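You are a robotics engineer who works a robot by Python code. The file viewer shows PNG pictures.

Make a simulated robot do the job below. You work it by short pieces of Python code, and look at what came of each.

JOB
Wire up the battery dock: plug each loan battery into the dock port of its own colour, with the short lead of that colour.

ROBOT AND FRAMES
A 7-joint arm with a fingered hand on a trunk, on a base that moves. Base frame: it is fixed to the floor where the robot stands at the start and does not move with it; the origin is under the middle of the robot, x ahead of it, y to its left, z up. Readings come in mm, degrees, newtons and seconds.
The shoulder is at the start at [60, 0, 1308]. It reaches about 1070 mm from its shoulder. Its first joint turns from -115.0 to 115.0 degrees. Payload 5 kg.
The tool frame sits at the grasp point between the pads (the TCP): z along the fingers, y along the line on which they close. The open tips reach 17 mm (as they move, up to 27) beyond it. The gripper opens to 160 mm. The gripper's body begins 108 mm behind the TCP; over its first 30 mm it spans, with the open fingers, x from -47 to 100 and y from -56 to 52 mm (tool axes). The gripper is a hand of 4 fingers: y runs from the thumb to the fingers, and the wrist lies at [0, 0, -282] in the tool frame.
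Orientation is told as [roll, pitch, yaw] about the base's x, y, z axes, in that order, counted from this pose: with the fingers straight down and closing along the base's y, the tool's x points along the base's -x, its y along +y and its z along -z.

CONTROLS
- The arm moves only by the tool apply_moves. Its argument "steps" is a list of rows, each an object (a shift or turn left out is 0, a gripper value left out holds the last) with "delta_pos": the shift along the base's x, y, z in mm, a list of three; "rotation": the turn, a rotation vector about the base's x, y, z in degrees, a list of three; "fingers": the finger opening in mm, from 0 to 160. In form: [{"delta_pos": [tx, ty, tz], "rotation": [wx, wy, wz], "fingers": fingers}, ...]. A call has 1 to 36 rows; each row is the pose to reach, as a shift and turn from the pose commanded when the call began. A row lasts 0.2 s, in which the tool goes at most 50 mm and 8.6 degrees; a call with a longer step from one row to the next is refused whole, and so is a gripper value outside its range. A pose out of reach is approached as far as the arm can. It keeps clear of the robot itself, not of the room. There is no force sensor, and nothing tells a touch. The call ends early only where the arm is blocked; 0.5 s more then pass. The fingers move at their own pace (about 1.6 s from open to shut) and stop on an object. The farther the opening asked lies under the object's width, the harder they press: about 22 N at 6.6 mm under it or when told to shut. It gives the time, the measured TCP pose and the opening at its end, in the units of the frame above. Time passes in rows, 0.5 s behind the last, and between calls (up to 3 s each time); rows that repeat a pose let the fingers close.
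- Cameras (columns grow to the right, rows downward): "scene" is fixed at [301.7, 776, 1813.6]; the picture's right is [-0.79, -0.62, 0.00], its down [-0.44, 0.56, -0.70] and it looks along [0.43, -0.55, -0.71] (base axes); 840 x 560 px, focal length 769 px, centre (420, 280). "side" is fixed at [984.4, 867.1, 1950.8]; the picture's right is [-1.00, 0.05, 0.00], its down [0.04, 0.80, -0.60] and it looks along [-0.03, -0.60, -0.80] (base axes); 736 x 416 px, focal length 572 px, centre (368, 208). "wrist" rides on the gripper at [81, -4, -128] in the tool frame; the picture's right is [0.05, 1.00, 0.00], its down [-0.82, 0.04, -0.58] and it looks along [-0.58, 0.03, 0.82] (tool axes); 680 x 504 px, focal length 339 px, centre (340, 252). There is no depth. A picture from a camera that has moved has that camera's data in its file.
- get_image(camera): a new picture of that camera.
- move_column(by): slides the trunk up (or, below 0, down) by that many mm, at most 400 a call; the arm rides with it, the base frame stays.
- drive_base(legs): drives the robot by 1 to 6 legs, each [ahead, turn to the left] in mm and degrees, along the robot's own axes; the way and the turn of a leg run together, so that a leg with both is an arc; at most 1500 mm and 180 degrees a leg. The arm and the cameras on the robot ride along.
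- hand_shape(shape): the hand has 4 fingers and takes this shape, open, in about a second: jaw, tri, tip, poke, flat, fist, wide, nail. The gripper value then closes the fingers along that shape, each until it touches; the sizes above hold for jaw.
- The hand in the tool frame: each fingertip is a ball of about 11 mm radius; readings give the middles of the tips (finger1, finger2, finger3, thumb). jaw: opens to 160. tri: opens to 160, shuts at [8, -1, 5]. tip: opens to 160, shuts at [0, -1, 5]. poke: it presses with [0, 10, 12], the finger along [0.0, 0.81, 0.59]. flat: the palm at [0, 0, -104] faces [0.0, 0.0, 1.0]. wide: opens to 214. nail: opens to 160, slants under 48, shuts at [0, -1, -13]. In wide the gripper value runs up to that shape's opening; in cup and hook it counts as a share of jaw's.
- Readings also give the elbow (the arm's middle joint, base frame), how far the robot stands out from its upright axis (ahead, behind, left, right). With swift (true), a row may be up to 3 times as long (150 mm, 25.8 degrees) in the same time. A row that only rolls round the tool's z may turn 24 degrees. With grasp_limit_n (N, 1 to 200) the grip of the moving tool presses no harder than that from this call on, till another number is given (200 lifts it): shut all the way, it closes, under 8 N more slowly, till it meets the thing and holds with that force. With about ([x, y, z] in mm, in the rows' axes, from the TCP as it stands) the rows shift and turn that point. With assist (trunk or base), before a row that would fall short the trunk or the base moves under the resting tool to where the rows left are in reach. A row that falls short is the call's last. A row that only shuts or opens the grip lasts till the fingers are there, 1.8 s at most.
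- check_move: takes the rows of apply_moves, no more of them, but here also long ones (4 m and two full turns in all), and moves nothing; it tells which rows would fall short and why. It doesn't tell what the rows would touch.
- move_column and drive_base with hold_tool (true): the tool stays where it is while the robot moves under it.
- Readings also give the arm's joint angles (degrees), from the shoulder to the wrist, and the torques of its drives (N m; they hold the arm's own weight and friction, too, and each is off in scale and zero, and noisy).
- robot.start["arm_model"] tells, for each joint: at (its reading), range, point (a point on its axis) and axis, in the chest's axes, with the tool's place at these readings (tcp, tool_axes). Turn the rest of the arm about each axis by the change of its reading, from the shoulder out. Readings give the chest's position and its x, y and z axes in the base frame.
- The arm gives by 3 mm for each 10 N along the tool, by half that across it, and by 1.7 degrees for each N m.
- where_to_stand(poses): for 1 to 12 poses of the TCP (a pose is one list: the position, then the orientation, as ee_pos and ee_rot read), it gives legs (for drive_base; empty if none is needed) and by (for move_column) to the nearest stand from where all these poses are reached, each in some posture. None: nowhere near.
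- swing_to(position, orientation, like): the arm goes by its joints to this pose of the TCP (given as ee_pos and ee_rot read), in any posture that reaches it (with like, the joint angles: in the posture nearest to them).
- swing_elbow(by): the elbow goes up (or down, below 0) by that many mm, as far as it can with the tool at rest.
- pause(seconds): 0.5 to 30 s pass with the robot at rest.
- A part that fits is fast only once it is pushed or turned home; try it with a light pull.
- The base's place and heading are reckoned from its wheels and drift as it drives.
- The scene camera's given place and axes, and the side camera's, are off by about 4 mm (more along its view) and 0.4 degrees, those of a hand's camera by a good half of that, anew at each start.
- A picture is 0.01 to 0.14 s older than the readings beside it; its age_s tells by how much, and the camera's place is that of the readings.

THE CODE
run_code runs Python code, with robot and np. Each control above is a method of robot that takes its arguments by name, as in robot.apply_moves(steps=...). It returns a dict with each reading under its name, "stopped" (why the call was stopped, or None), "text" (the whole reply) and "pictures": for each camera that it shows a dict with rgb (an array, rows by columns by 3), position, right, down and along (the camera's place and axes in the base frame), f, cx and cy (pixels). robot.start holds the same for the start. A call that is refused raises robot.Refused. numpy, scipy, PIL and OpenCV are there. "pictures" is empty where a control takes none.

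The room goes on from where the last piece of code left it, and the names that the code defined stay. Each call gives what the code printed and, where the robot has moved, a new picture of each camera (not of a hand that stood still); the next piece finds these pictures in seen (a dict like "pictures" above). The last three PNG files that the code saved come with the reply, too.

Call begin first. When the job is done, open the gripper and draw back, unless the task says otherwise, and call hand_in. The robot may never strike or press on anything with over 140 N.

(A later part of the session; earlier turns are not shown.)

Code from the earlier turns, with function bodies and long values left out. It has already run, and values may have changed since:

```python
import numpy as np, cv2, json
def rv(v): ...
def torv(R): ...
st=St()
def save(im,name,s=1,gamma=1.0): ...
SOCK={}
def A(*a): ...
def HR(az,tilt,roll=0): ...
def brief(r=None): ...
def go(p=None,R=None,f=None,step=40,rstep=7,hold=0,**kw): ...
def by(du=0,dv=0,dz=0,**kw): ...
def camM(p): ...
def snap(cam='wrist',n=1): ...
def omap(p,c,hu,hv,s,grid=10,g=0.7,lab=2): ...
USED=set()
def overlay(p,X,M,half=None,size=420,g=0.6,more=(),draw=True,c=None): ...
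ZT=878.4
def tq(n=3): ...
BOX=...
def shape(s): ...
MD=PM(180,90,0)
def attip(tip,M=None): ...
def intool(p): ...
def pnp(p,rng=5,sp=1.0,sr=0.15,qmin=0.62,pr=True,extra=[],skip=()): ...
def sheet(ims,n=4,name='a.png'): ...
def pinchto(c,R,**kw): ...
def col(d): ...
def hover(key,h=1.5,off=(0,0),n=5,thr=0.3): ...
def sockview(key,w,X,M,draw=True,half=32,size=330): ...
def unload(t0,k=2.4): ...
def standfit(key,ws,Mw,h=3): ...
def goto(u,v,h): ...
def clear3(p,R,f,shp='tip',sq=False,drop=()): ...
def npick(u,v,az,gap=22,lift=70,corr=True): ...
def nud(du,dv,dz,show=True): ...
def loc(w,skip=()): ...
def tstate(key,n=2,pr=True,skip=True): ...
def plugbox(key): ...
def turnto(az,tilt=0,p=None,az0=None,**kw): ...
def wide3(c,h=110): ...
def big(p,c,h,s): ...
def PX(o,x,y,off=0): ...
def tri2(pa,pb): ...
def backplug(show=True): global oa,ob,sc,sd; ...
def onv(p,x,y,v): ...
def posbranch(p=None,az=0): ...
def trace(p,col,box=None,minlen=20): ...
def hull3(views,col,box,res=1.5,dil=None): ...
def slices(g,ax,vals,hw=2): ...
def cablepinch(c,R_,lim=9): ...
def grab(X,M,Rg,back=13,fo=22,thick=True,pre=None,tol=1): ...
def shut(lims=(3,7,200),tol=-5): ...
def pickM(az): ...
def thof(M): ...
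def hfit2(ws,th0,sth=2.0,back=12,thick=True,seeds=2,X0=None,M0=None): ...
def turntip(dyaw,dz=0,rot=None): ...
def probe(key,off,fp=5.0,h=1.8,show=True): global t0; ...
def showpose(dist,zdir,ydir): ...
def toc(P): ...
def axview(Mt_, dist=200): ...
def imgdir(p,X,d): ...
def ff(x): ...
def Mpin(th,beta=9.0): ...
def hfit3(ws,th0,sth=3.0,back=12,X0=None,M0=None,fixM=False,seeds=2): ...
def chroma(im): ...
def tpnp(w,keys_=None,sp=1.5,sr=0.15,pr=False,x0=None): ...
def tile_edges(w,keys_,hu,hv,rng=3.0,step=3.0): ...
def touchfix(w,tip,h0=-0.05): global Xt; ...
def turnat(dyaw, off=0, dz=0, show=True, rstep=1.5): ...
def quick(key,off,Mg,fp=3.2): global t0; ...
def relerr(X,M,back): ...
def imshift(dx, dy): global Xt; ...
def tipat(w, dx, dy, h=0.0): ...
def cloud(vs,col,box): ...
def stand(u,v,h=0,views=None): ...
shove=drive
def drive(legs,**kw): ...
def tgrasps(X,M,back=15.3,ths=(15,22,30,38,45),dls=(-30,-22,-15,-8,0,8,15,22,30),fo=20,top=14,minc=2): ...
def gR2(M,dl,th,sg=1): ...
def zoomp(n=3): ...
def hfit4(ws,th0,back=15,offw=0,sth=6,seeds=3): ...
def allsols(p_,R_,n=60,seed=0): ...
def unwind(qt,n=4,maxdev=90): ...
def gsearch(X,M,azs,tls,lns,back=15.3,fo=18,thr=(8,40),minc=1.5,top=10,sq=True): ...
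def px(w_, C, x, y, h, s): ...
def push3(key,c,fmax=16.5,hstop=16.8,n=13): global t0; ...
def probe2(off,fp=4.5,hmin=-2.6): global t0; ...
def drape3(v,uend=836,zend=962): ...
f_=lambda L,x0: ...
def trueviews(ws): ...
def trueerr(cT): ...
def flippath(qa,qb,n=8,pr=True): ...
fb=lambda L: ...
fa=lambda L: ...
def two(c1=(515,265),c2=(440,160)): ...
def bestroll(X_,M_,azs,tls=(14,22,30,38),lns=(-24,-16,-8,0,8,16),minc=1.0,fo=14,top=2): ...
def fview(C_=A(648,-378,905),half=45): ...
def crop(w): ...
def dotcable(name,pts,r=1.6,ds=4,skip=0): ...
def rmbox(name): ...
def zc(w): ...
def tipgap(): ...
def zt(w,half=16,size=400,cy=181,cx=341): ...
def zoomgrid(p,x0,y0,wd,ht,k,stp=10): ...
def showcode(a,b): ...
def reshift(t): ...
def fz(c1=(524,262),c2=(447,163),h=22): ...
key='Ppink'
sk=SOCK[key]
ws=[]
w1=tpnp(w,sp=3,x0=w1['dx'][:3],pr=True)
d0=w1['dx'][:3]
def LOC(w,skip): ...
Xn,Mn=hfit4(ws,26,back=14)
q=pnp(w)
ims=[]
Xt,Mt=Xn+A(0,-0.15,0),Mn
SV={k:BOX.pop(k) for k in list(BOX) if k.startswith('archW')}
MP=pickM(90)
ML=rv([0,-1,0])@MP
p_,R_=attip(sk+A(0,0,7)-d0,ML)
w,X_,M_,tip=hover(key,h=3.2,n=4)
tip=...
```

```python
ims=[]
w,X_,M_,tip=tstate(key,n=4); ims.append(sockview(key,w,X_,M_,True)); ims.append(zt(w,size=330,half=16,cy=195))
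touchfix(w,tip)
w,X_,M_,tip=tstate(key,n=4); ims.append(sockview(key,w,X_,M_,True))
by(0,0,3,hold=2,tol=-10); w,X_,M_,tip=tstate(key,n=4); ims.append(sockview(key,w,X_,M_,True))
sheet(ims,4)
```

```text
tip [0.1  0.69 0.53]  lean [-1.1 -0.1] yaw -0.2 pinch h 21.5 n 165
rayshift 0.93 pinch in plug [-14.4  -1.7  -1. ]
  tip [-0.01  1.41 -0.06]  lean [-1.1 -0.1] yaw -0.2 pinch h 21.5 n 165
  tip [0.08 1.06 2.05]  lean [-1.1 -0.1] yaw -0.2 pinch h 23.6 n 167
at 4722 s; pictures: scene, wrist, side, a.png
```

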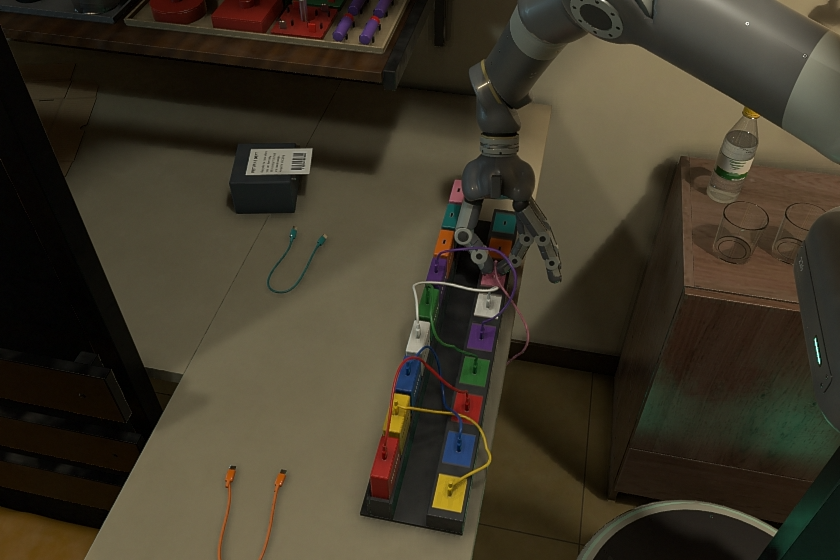

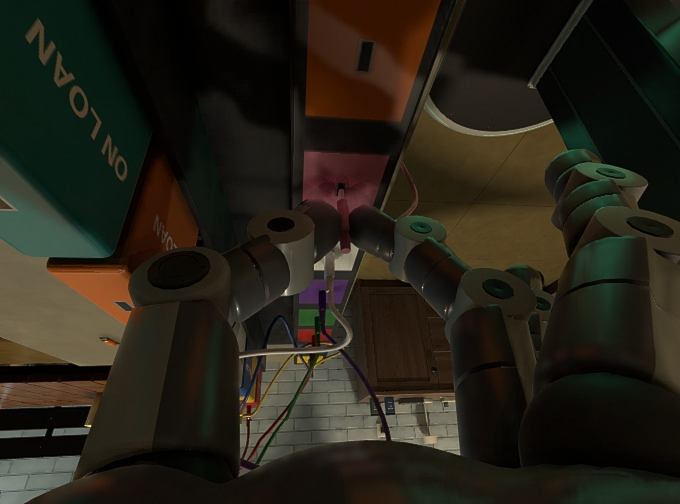

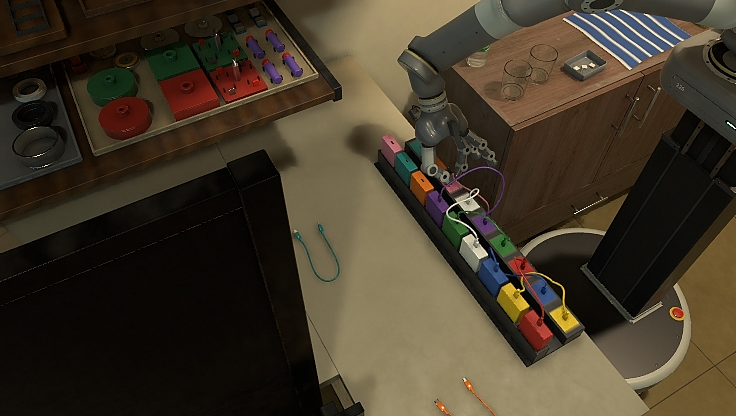

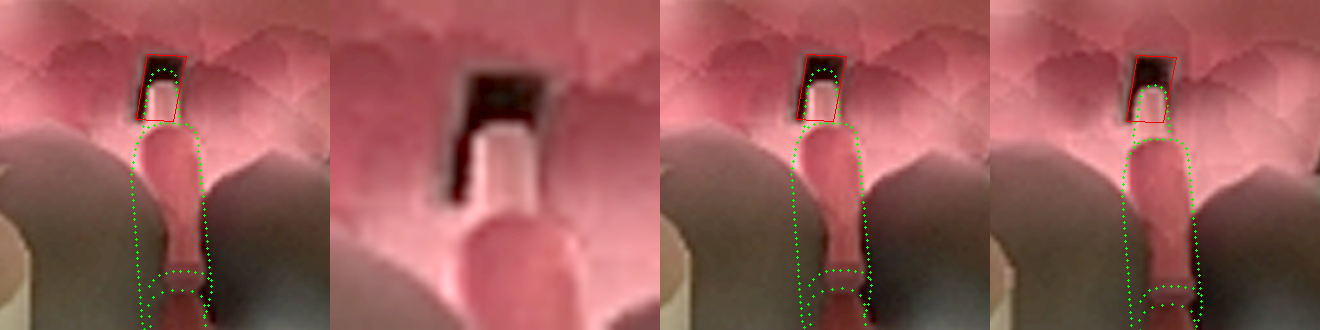

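```python
ims=[]
w,X_,M_,tip=hover(key,h=2.0,off=(0.1,-0.3),n=5); ims.append(sockview(key,w,X_,M_,True))
t0=tq(3)
for i in range(9):
    lat=np.clip((A(0.1,-0.2)-tip[:2])*0.4,-0.3,0.3)
    F,tip=nud(round(lat[0],2),round(lat[1],2),-0.9)
    if F[2]>2.2 or tip[2]<-2.5: break
sheet(ims,4)
```

```text
tip [0.08 1.07 2.05]  lean [-1.1 -0.1] yaw -0.2 pinch h 23.6 n 166
  tip [-0.55 -0.56  2.88]  lean [-1.1 -0.1] yaw -0.2 pinch h 24.4 n 165
  tip [ 0.19 -0.71  2.49]  lean [-1.  -0.1] yaw -0.2 pinch h 24.0 n 165
  tip [0.2  0.15 1.25]  lean [-1.1 -0.2] yaw -0.2 pinch h 22.8 n 164
  tip [-0.05  0.    1.58]  lean [-1.1 -0.1] yaw -0.2 pinch h 23.1 n 164
cmd 0.06 -0.08 -0.9 F [ 0.7 -0.2  0.3]  tip [-0.29 -0.39  1.12]  lean [-1.  -0.1] yaw -0.2 pinch h 22.7 n 164
cmd 0.15 0.08 -0.9 F [0.4 0.1 1.2]  tip [-0.16 -0.55  0.54]  lean [-1.1 -0.1] yaw -0.2 pinch h 22.1 n 163
cmd 0.11 0.14 -0.9 F [-0.5  0.1  0.6]  tip [ 0.51 -0.45  0.  ]  lean [-1.  -0.1] yaw -0.2 pinch h 21.5 n 166
cmd -0.16 0.1 -0.9 F [-0.1 -0.1  2.6]  tip [ 0.61 -0.62 -0.39]  lean [-1.1 -0.2] yaw -0.2 pinch h 21.2 n 166
at 4736 s; pictures: scene, wrist, side, a.png
```

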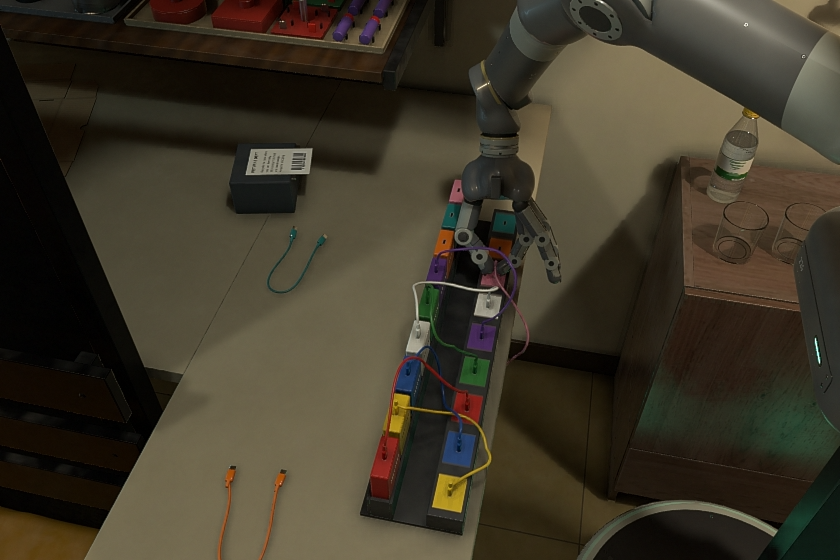

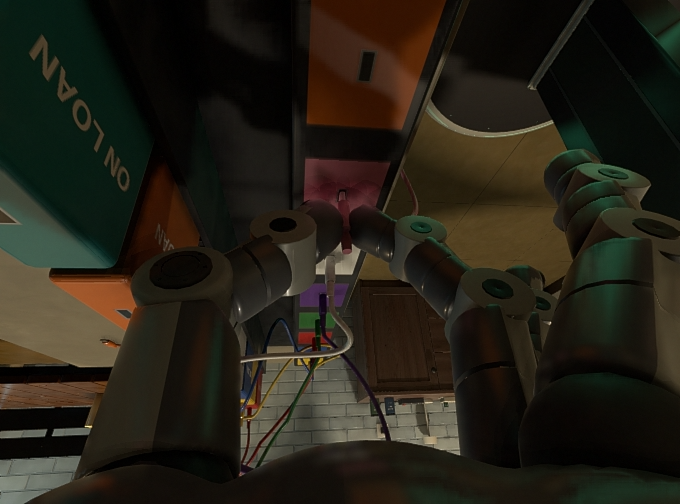

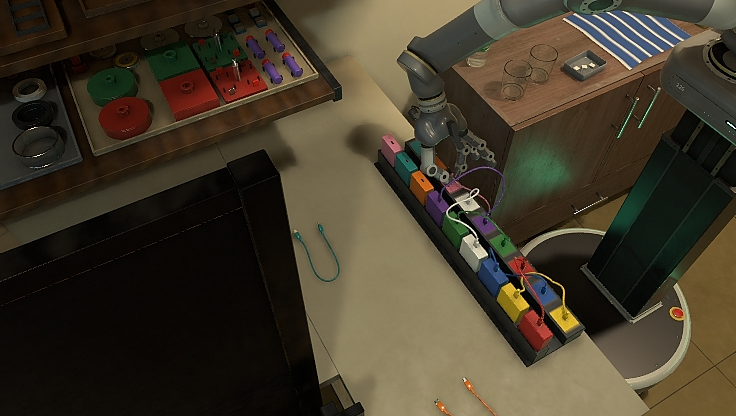

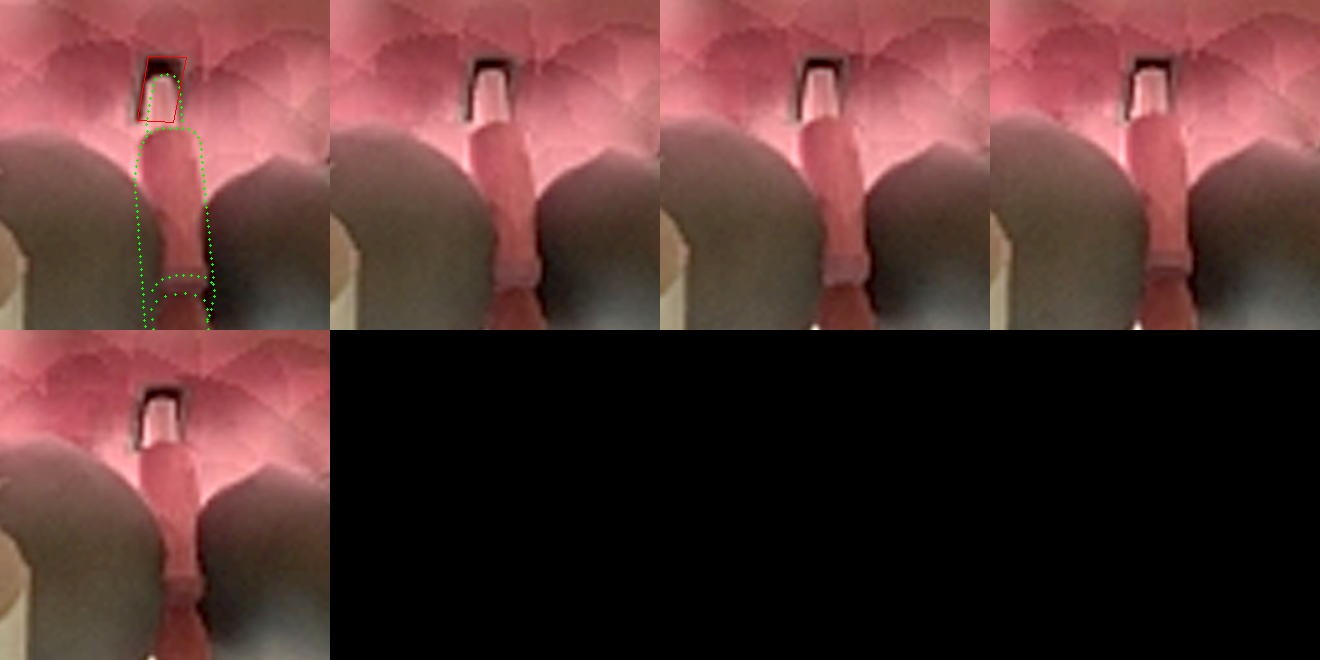

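```python
ims=[]
tip=shove(tip,n=4,fmax=8,hmin=-3.6,tgt=(0.3,-0.5)); sheet(ims,4)
```

```text
cmd -0.12 0.05 -1.0 F [0.1 0.  2.7]  tip [ 0.64 -0.66 -0.66]  lean [-0.9 -0.1] yaw -0.2 pinch h 20.9 n 169
cmd -0.13 0.06 -1.0 F [ 0.1 -1.1  5.7]  tip [ 0.61 -0.53 -0.98]  lean [-1.  -0.1] yaw -0.2 pinch h 20.6 n 166
cmd -0.12 0.01 -1.0 F [-0.3 -0.7  6.8]  tip [ 0.76 -1.41 -1.4 ]  lean [-1.1 -0.1] yaw -0.2 pinch h 20.1 n 163
cmd -0.18 0.3 -1.0 F [ 0.9 -2.1  8.3]  tip [ 0.57 -1.29 -1.68]  lean [-1.2 -0.1] yaw -0.2 pinch h 19.9 n 164
at 4744 s; pictures: scene, wrist, side, a.png
```

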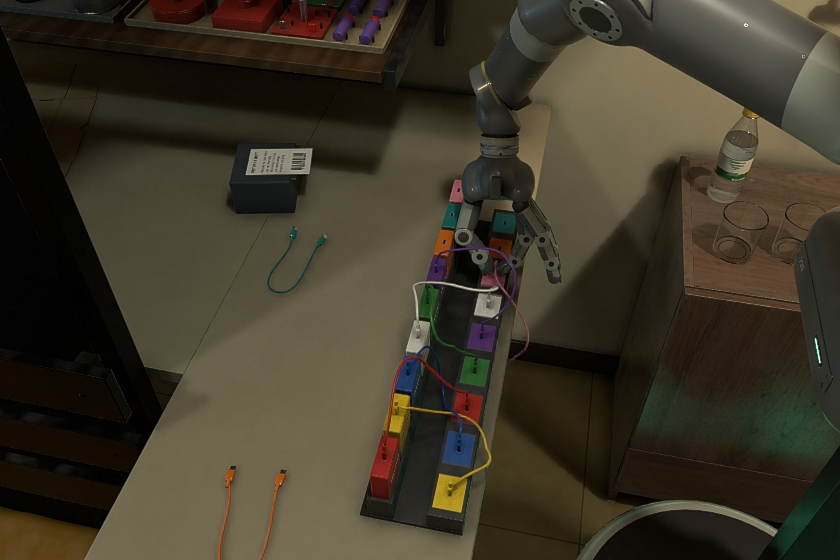

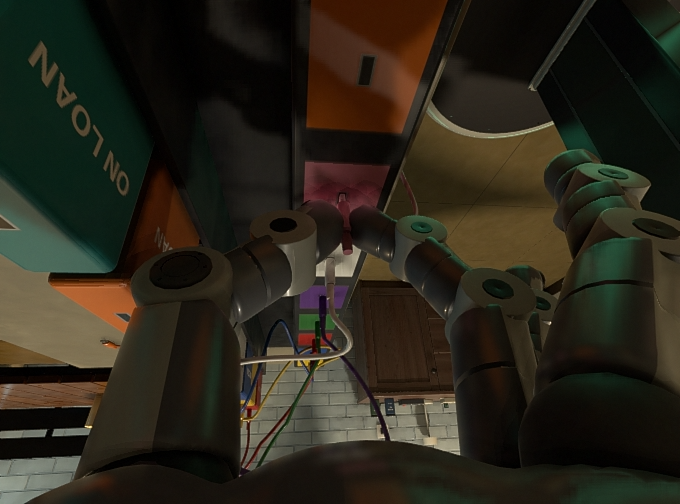

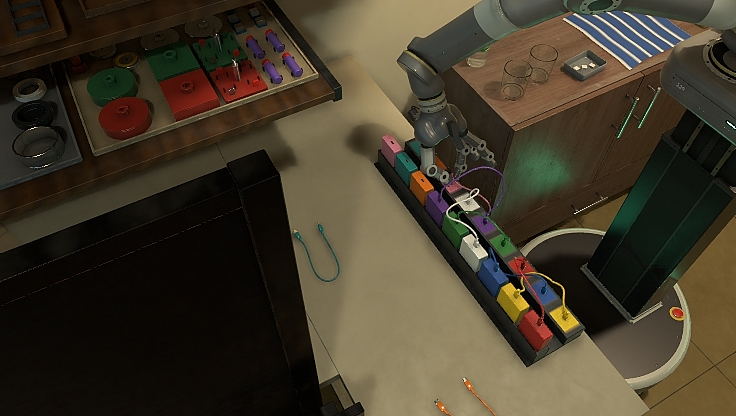

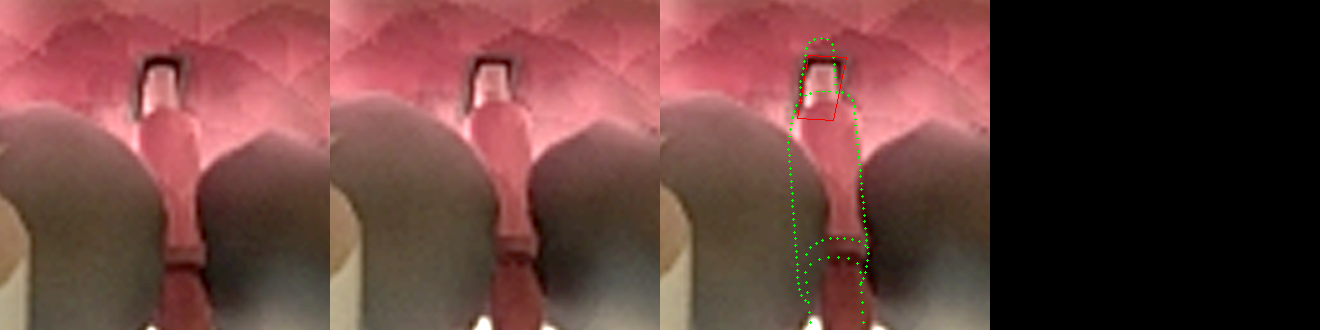

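```python
ims=[]
tip=shove(tip,n=6,fmax=13,hmin=-4.4,tgt=(0.5,-1.0)); sheet(ims,4)
```

```text
cmd -0.02 0.11 -1.0 F [ 0.4 -1.1  8.1]  tip [ 0.6  -0.64 -3.09]  lean [-1.1 -0. ] yaw -0.2 pinch h 18.4 n 166
cmd -0.04 -0.14 -1.0 F [ 1.5 -0.5 10. ]  tip [ 0.44 -0.79 -3.27]  lean [-1.3 -0.1] yaw -0.2 pinch h 18.3 n 163
cmd 0.02 -0.08 -1.0 F [ 1.8  0.  12.4]  tip [ 0.5  -0.77 -3.41]  lean [-1.4 -0.1] yaw -0.2 pinch h 18.1 n 165
cmd -0.0 -0.09 -1.0 F [ 1.6  0.3 15.4]  tip [ 0.66 -0.72 -3.62]  lean [-1.3 -0.1] yaw -0.2 pinch h 17.9 n 161
at 4751 s; pictures: scene, wrist, side, a.png
```

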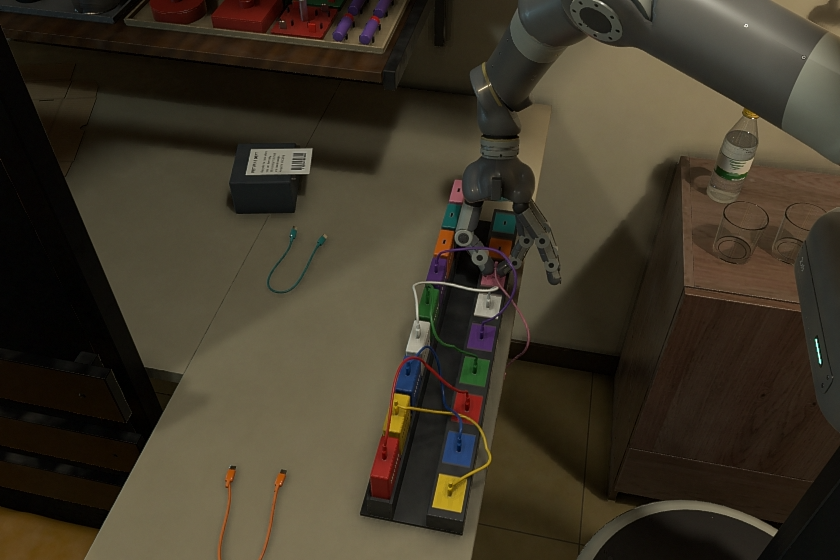

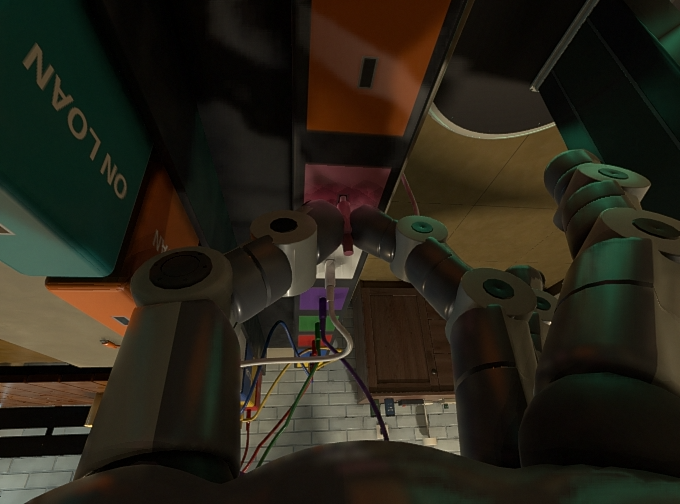

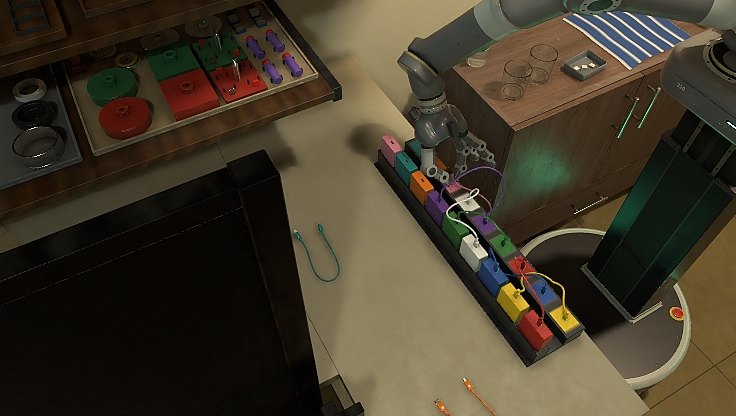

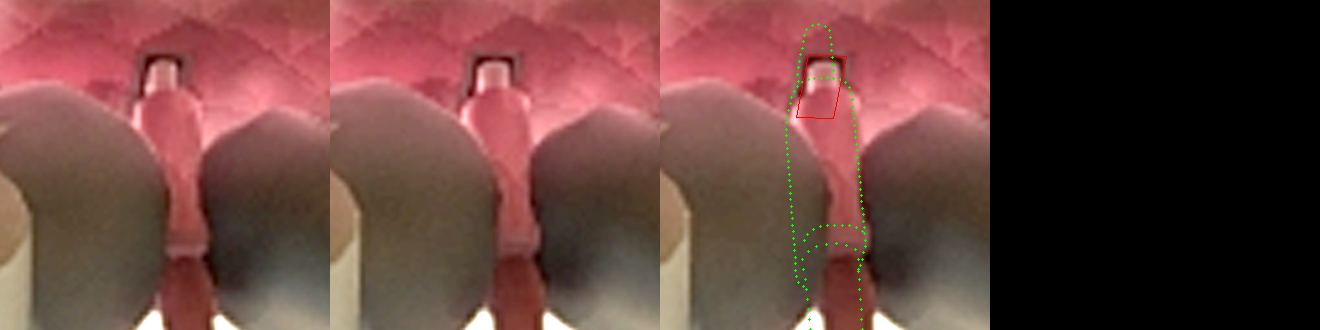

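```python
ims=[]
unload(t0); go(f=14,hold=3,tol=-15); by(0,0,7,tol=-15,hold=1)
pinchto(sk+A(0,0,27)-d0, rv([0,-2,0])@HR(88,16),hold=2,tol=-5)
w=loc(snap('wrist',3),(key,)); ims.append(sockview(key,w,SOCK[key],MD,False,half=40))
X1,M1=standfit(key,[w],pickM(90),h=3.5); ims.append(overlay(w,X1,M1,size=330,half=35)); sheet(ims,2)
```

```text
unloaded F [ 1.1 -1.3  0.9]
stand 0.54 X [-0.3  0.   6. ] lean [-2.8  0. ] yaw -1.9
at 4758 s; pictures: scene, wrist, side, a.png
```

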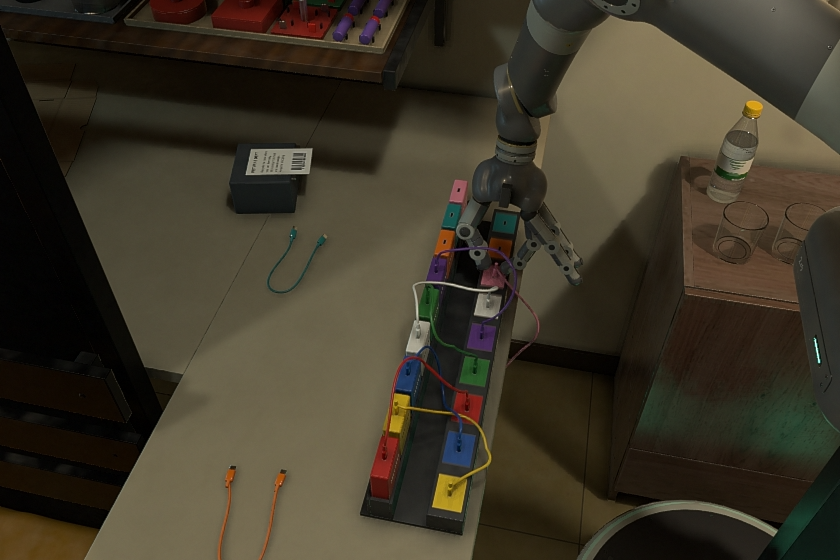

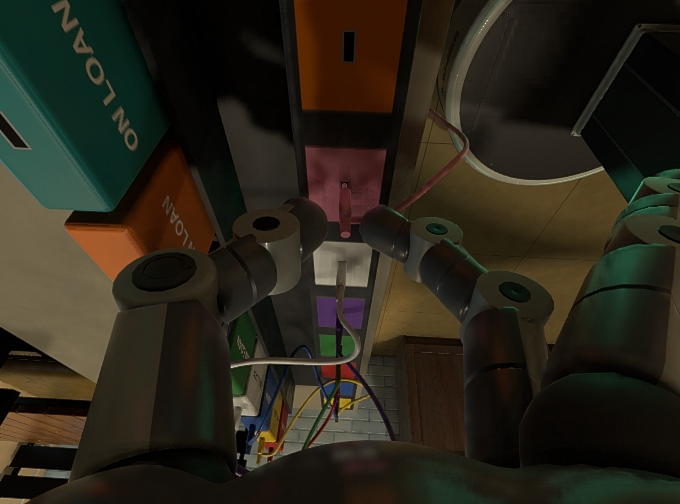

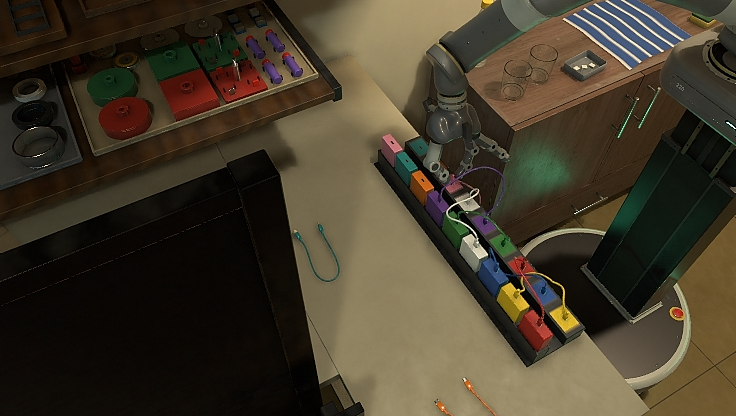

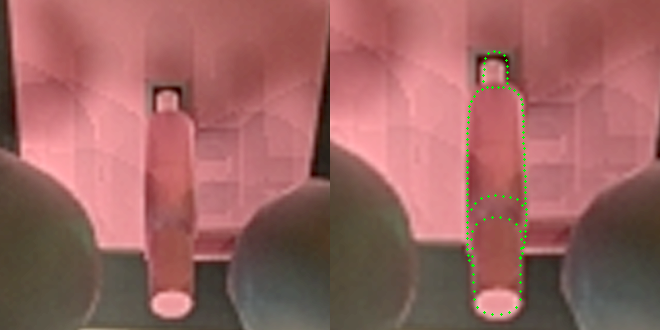

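```python
ims=[]
w=push3(key,A(0.2,0,21.2),fmax=14,hstop=17.6); sheet(ims,4)
```

```text
pinch [ 0.2   0.02 21.51]
shut [-0.1  0.1 20.9] 0.1
 F [-1.1  0.6  2. ] pinch [-0.3  0.1 20.6] 0.1
 F [-2.2  0.8  6.6] pinch [-0.1  0.1 20.1] 0.1
 F [-1.6  1.1  8.6] pinch [-0.3 -0.1 19.6] 0.1
 F [-2.5  1.2 10.7] pinch [ 0.  -0.1 18.9] 0.1
 F [-2.6  1.3 11.2] pinch [ 0.2 -0.2 17.5] 0.2
unloaded F [-2.7  0.8  0.6]
stand 0.49 X [ 0.5 -0.1  5.5] lean [ 1.4 -1.9] yaw -3.2
at 4782 s; pictures: scene, wrist, side, a.png
```

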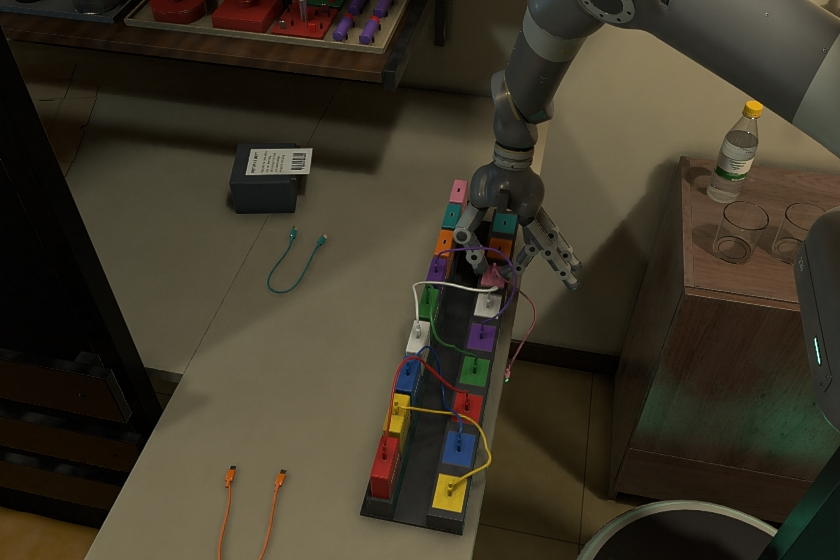

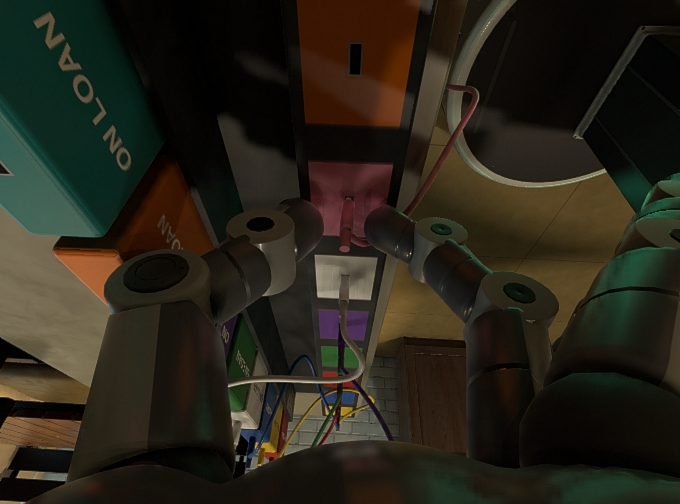

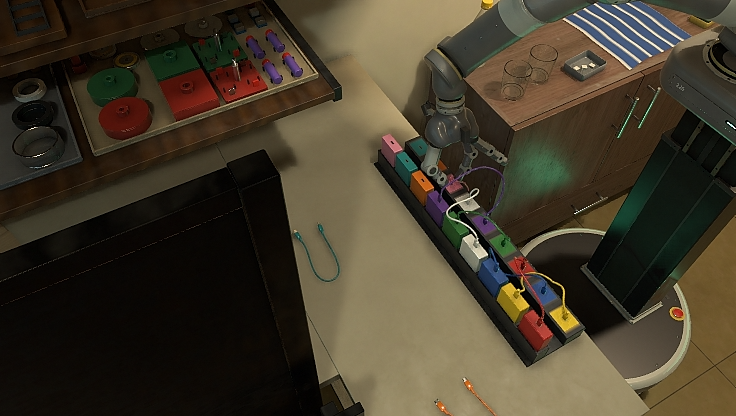

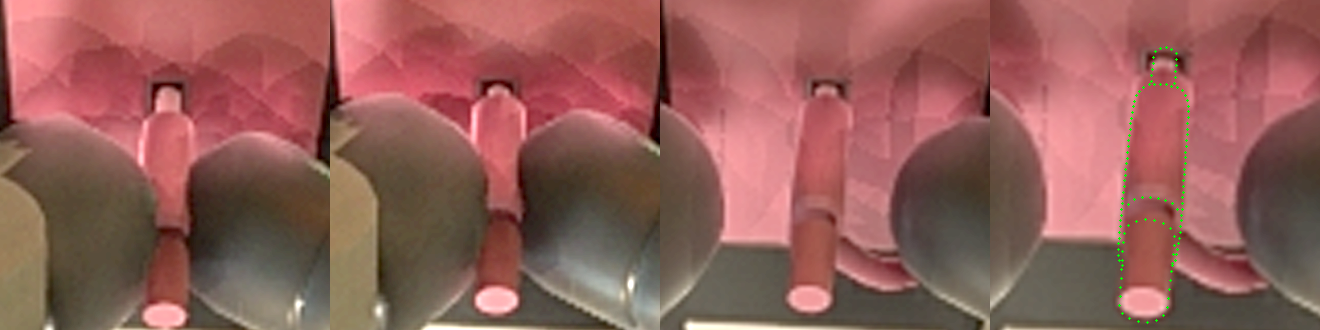

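```python
ims=[]
w=push3(key,A(0.2,0,24.8)); ims.append(sockview(key,w,SOCK[key],MD,False,half=22)); sheet(ims,5)
```

```text
pinch [ 0.57  0.26 25.23]
shut [ 0.5  0.1 25.8] 0.0
 F [-0.3  0.4  3.6] pinch [ 0.7 -0.1 25.9] 0.0
 F [0.6 0.5 7.8] pinch [ 0.8  0.1 25.1] 0.0
 F [1.  0.5 9.3] pinch [ 0.4  0.2 24.3] 0.0
 F [1.1 0.7 9.1] pinch [ 0.4 -0.3 22.9] 0.0
 F [ 1.7  0.1 10.6] pinch [ 0.4 -0.1 22.4] 0.0
 F [ 1.4  0.2 13.8] pinch [ 0.5 -0.1 22.1] 0.0
 F [ 1.3  0.3 16.2] pinch [ 0.7 -0.1 21.8] 0.0
 F [ 2.3  0.8 19.3] pinch [ 0.4 -0.3 21.6] 0.0
unloaded F [ 1.5 -0.8  1. ]
stand 0.48 X [-0.2  0.   0.4] lean [-0.   3.2] yaw -7.5
at 4814 s; pictures: scene, wrist, side, a.png
```

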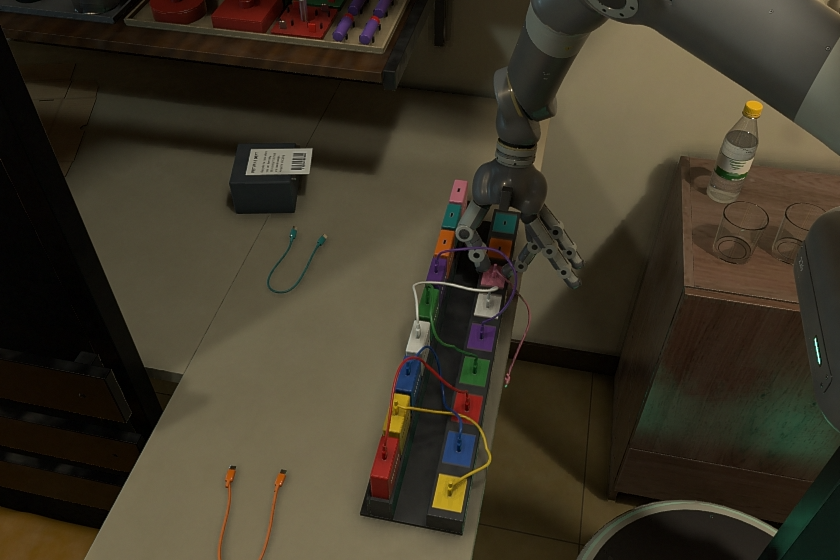

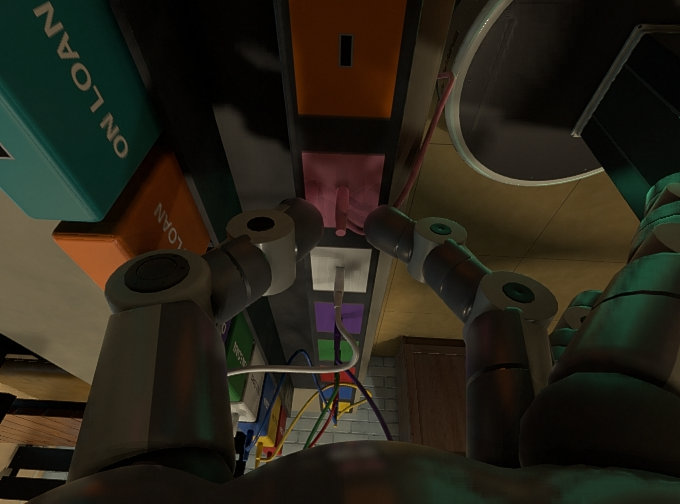

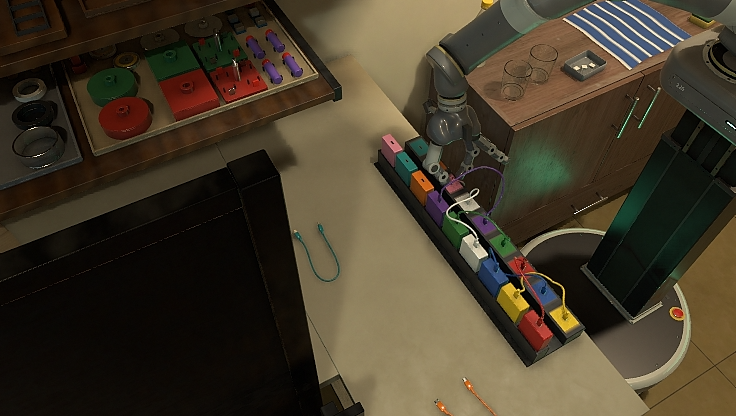

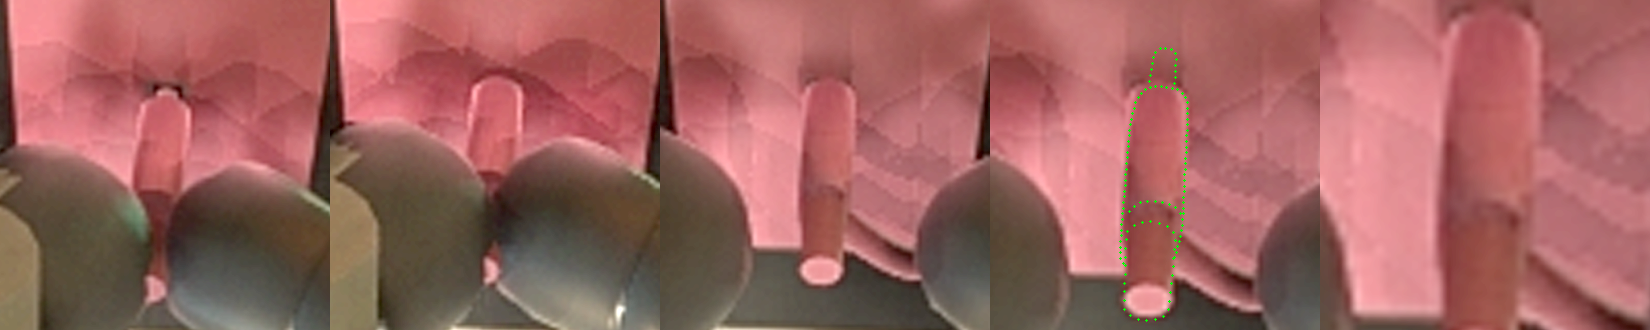

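```python
USED.add(key); plugbox(key); LOC=None
by(0,-5,30,step=10,tol=-5); by(-15,-10,50,step=15,tol=-5); BOX.update(SV)
go(A(610,-335,1080),f=30,step=20); turnto(0,0,p=A(600,-340,1150)); brief()
stand(330,-100,0,views=(A(765,-300,1160),A(745,-390,1105)))
```

```text
every row is in reach
every row is in reach
every row is in reach
t 4827.6 at [ 600.7 -339.4 1149.1] err [ 0.7  0.6 -0.9] rerr [-0.1 -0.1  0.3] gap 30.2 q [  48   21   14  120  -20   46 -130] elb [ 354. -200. 1711.] 
legs [[  0.  -7.]
 [162.   0.]
 [  0.   7.]]
base [ 336. -106.] 0.1 
(array([ 334.52, -100.44]), np.float64(0.07381549864607907))
pnp [-0.09 -0.02  0.01  0.   -0.02 -0.  ] n 5 good 5 med 0.19
pnp [-0.06 -0.04 -0.01  0.01 -0.01  0.  ] n 5 good 4 med 0.13
reloc yaw -0.11 shift [-2.81  0.77  1.24]
base (array([332.06, -98.17]), np.float64(-0.033405792942209946))
t 4836.3 at [ 742.9 -387.8 1105.9] err [0.9 1.5 0.9] rerr [-0.2  0.   0. ] gap 30.3 q [  50   26   12  121  -20   39 -131] elb [ 528. -254. 1690.]
at 4836 s; pictures: scene, wrist, side
```

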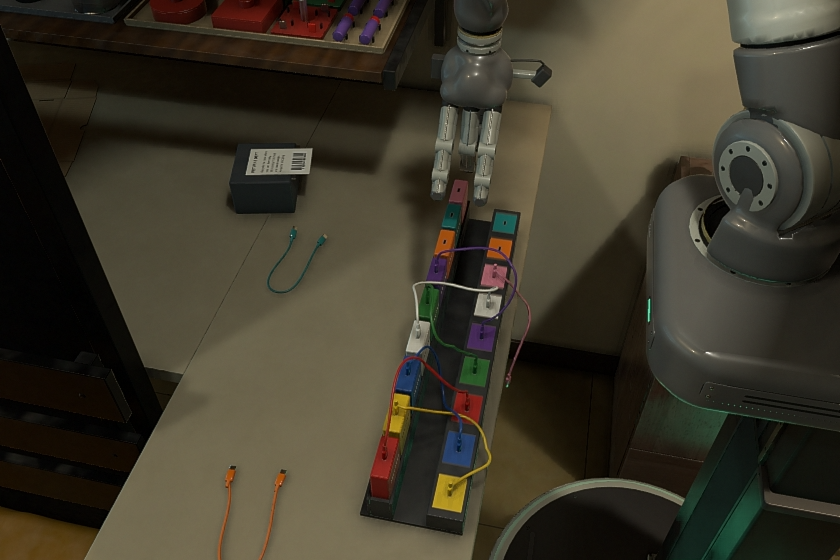

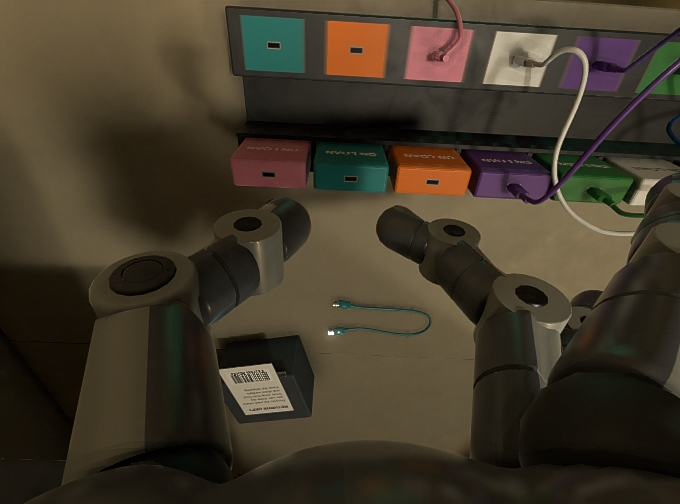

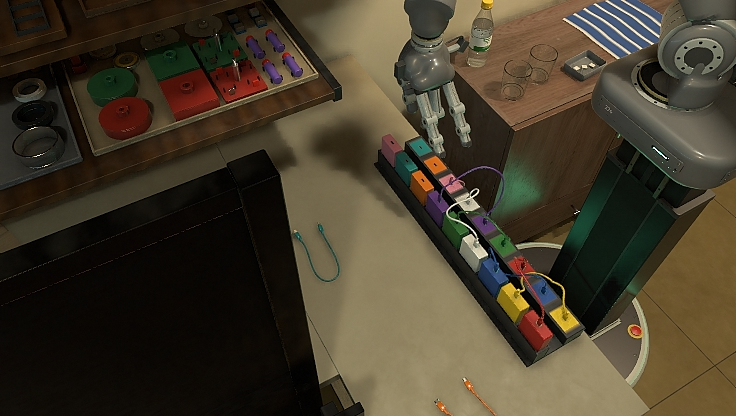

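```python
go(A(820,-300,1170),HR(0,0)); go(A(890,-50,1170),HR(0,0)); go(A(920,140,1120),HR(0,0)); shape('nail')
turnto(-72,0,p=A(905,140,990),f=22); go(hold=2); brief()
w=snap('wrist',3); save(omap(w,A(915,120,ZT+2),40,40,8),'b.png')
```

```text
every row is in reach
t 4846.2 at [904.5 141.  990.1] err [-0.5  1.   0.1] rerr [0.1 0.  0.1] gap 22.5 q [-23  50   2  98 -13  38   0] elb [ 686.   30. 1579.]
at 4847 s; pictures: scene, wrist, side, b.png
```

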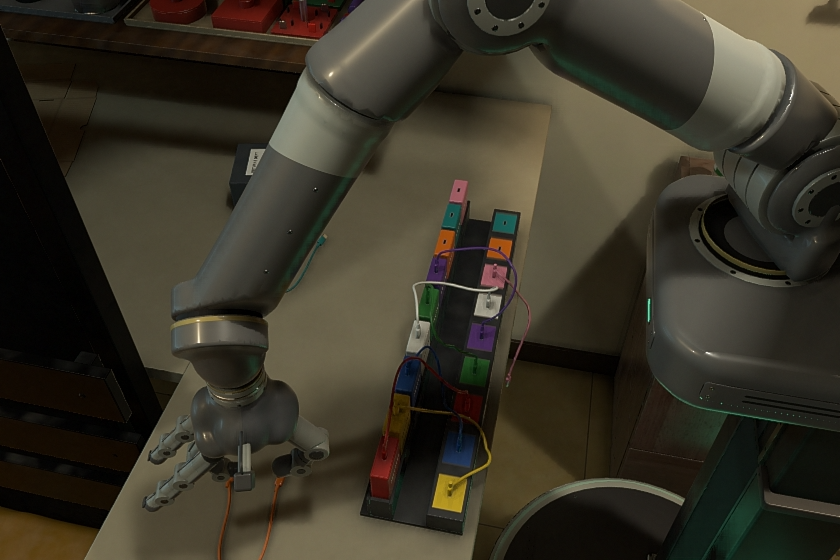

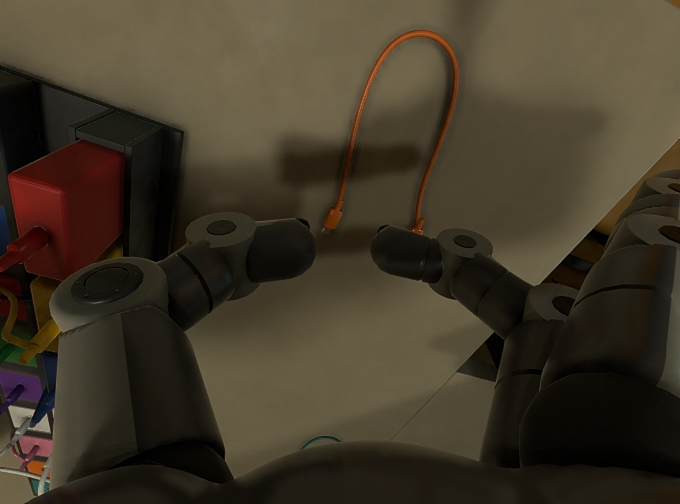

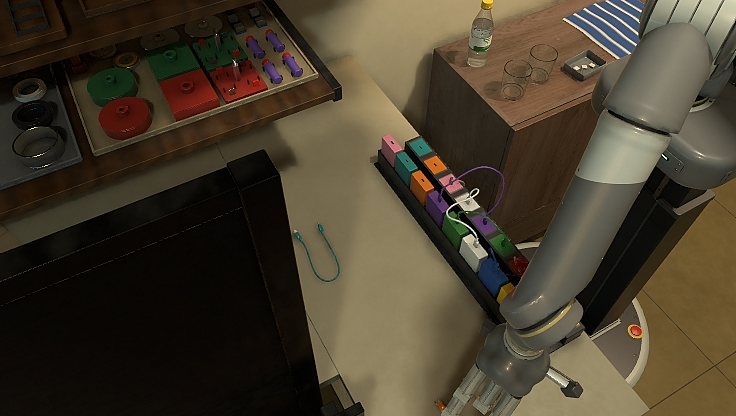

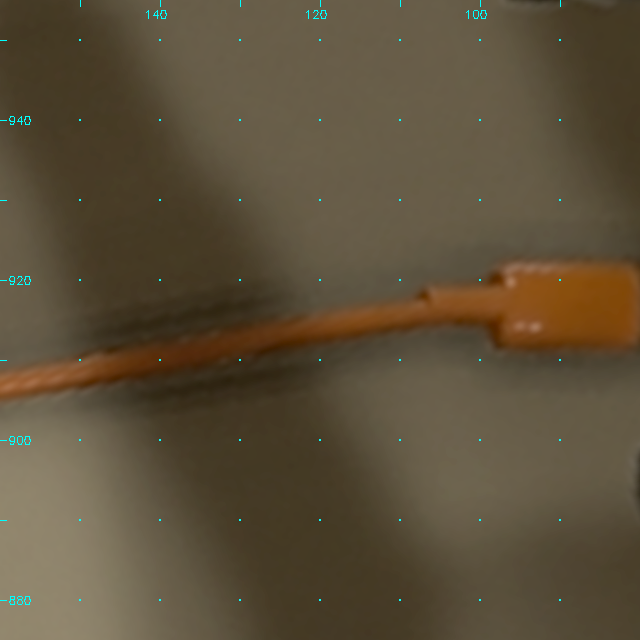

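```python
ims=[]
npick(912.5,128,-72,corr=False); sheet(ims,2); brief()
go(A(925,138,1060),HR(-68,0),step=25); go(A(925,125,1200),HR(-55,0),step=30); go(A(900,-50,1310),HR(-30,0),step=30); go(A(850,-260,1310),HR(0,0),step=30); go(A(775,-400,1310),HR(0,0),step=30,hold=2); brief()
goto(170,-100,0); brief()
v=-388
go(A(605,v,1250),HR(0,0),step=25,hold=5); go(A(605,v,1090),HR(0,0),step=25,hold=3); wa=snap('wrist',3)
go(A(650,v,1068),HR(0,0),step=15,hold=3); wb=snap('wrist',3)
for w in (wa,wb):
    q=pnp(pnp(w,rng=12,sp=8,sr=.5,pr=False),rng=3,sp=1,sr=.2); print(np.round(q['position']-w['position'],1),torv(camM(q)@camM(w).T).round(2))
```

```text
down z -1.3 F [0.6 0.1 2.9]
gap 0.0
gap 0.0
t 4864.8 at [914.  127.9 947.3] err [ 0.4 -0.5  0.2] rerr [0.1 0.  0.1] gap 0.0 q [-22  55   2  95 -12  34  -1] elb [ 706.   27. 1554.] 
t 4875.2 at [ 774.1 -401.3 1311.3] err [-0.9 -1.3  1.3] rerr [-0.2  0.3 -0.2] gap 0.0 q [  34   12   -5  105  -20   75 -150] elb [ 488. -167. 1732.] 
legs [[-163.    0.]]
base [166. -99.] -0.0 
(array([ 170.13, -100.06]), np.float64(0.010190622727488496))
t 4877.9 at [ 609.7 -401.6 1310.4] err [-0.5 -0.2 -0.4] rerr [-0.   0.1  0. ] gap 0.0 q [  34   12   -5  105  -20   74 -150] elb [ 324. -166. 1732.] 
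pnp [-0.05  0.05 -0.11  0.   -0.02 -0.01] n 4 good 4 med 0.17
[ 2.4  0.1 -1.8] [-0.03 -0.33 -0.1 ]
pnp [ 0.  0. -0.  0. -0.  0.] n 1 good 1 med 0.00
[2.7 0.9 0.9] [ 0.01 -0.06  0.02]
at 4886 s; pictures: scene, wrist, side, a.png
```

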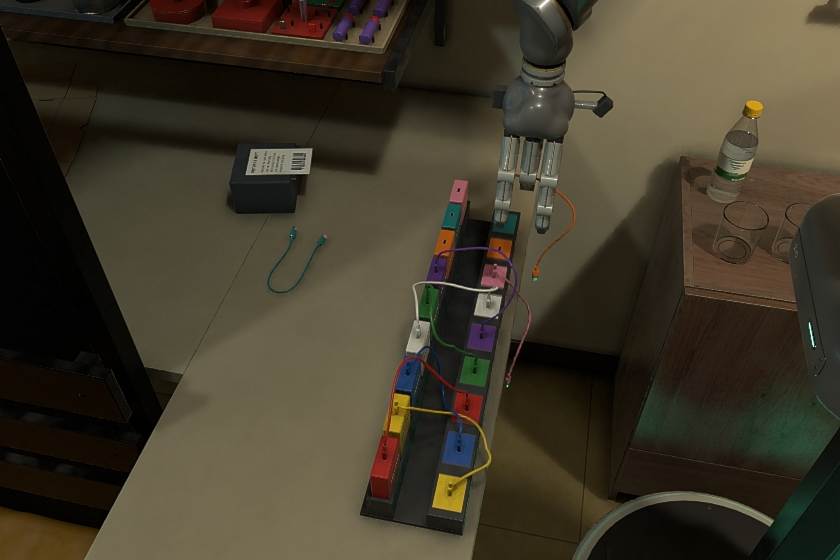

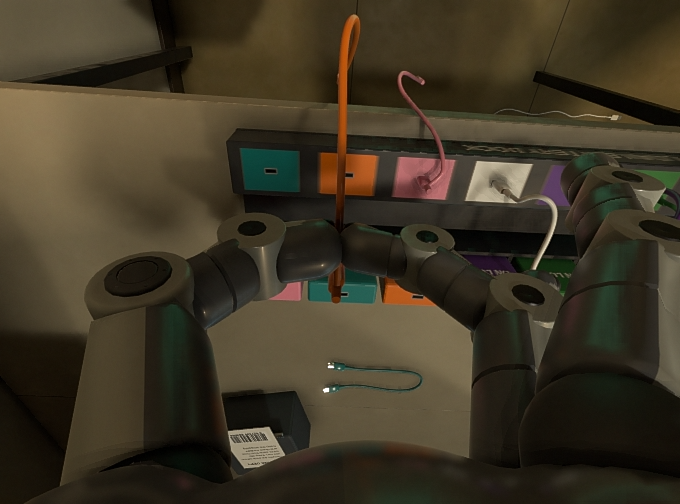

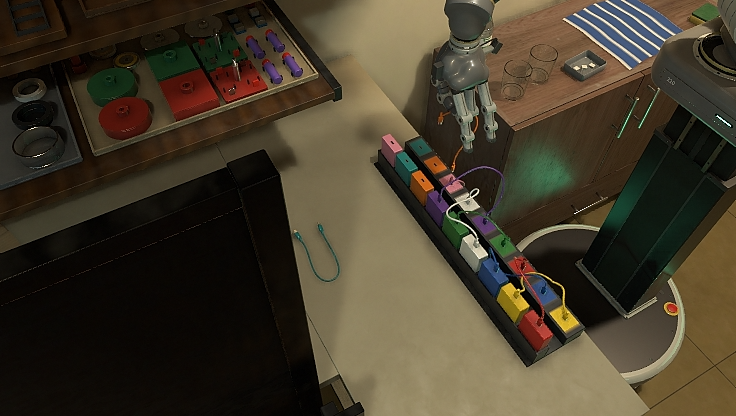

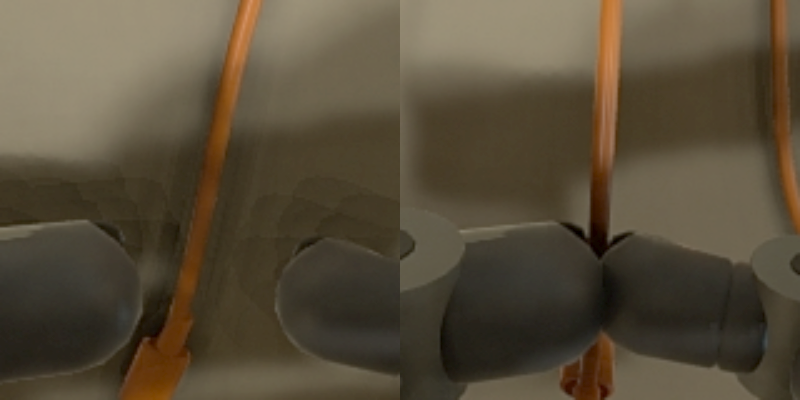

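```python
reshift(A(2.5,0.4,0))
go(A(690,v,1070),HR(0,0),step=15); go(A(760,v,1058),HR(0,0),step=15); go(A(815,v,1025),HR(0,0),step=12); go(A(836,v,990),HR(0,0),step=10,hold=2); brief()
_,_,i0=fz()
go(A(841,v,978),HR(0,-4),step=6); go(A(838,v,960),HR(0,-8),step=6,hold=3)
_,_,i1=fz(); s0,d0_,im0=two((475,245),(420,170)); save(np.vstack([i0,i1]),'a.png'); save(im0,'b.png')
```

```text
t 4893.1 at [ 835.5 -386.7  989.9] err [-0.5  1.3 -0.1] rerr [0.  0.  0.3] gap 0.0 q [  25   61   -1   73  -13   54 -131] elb [ 554. -249. 1516.]
at 4896 s; pictures: scene, wrist, side, a.png, b.png
```

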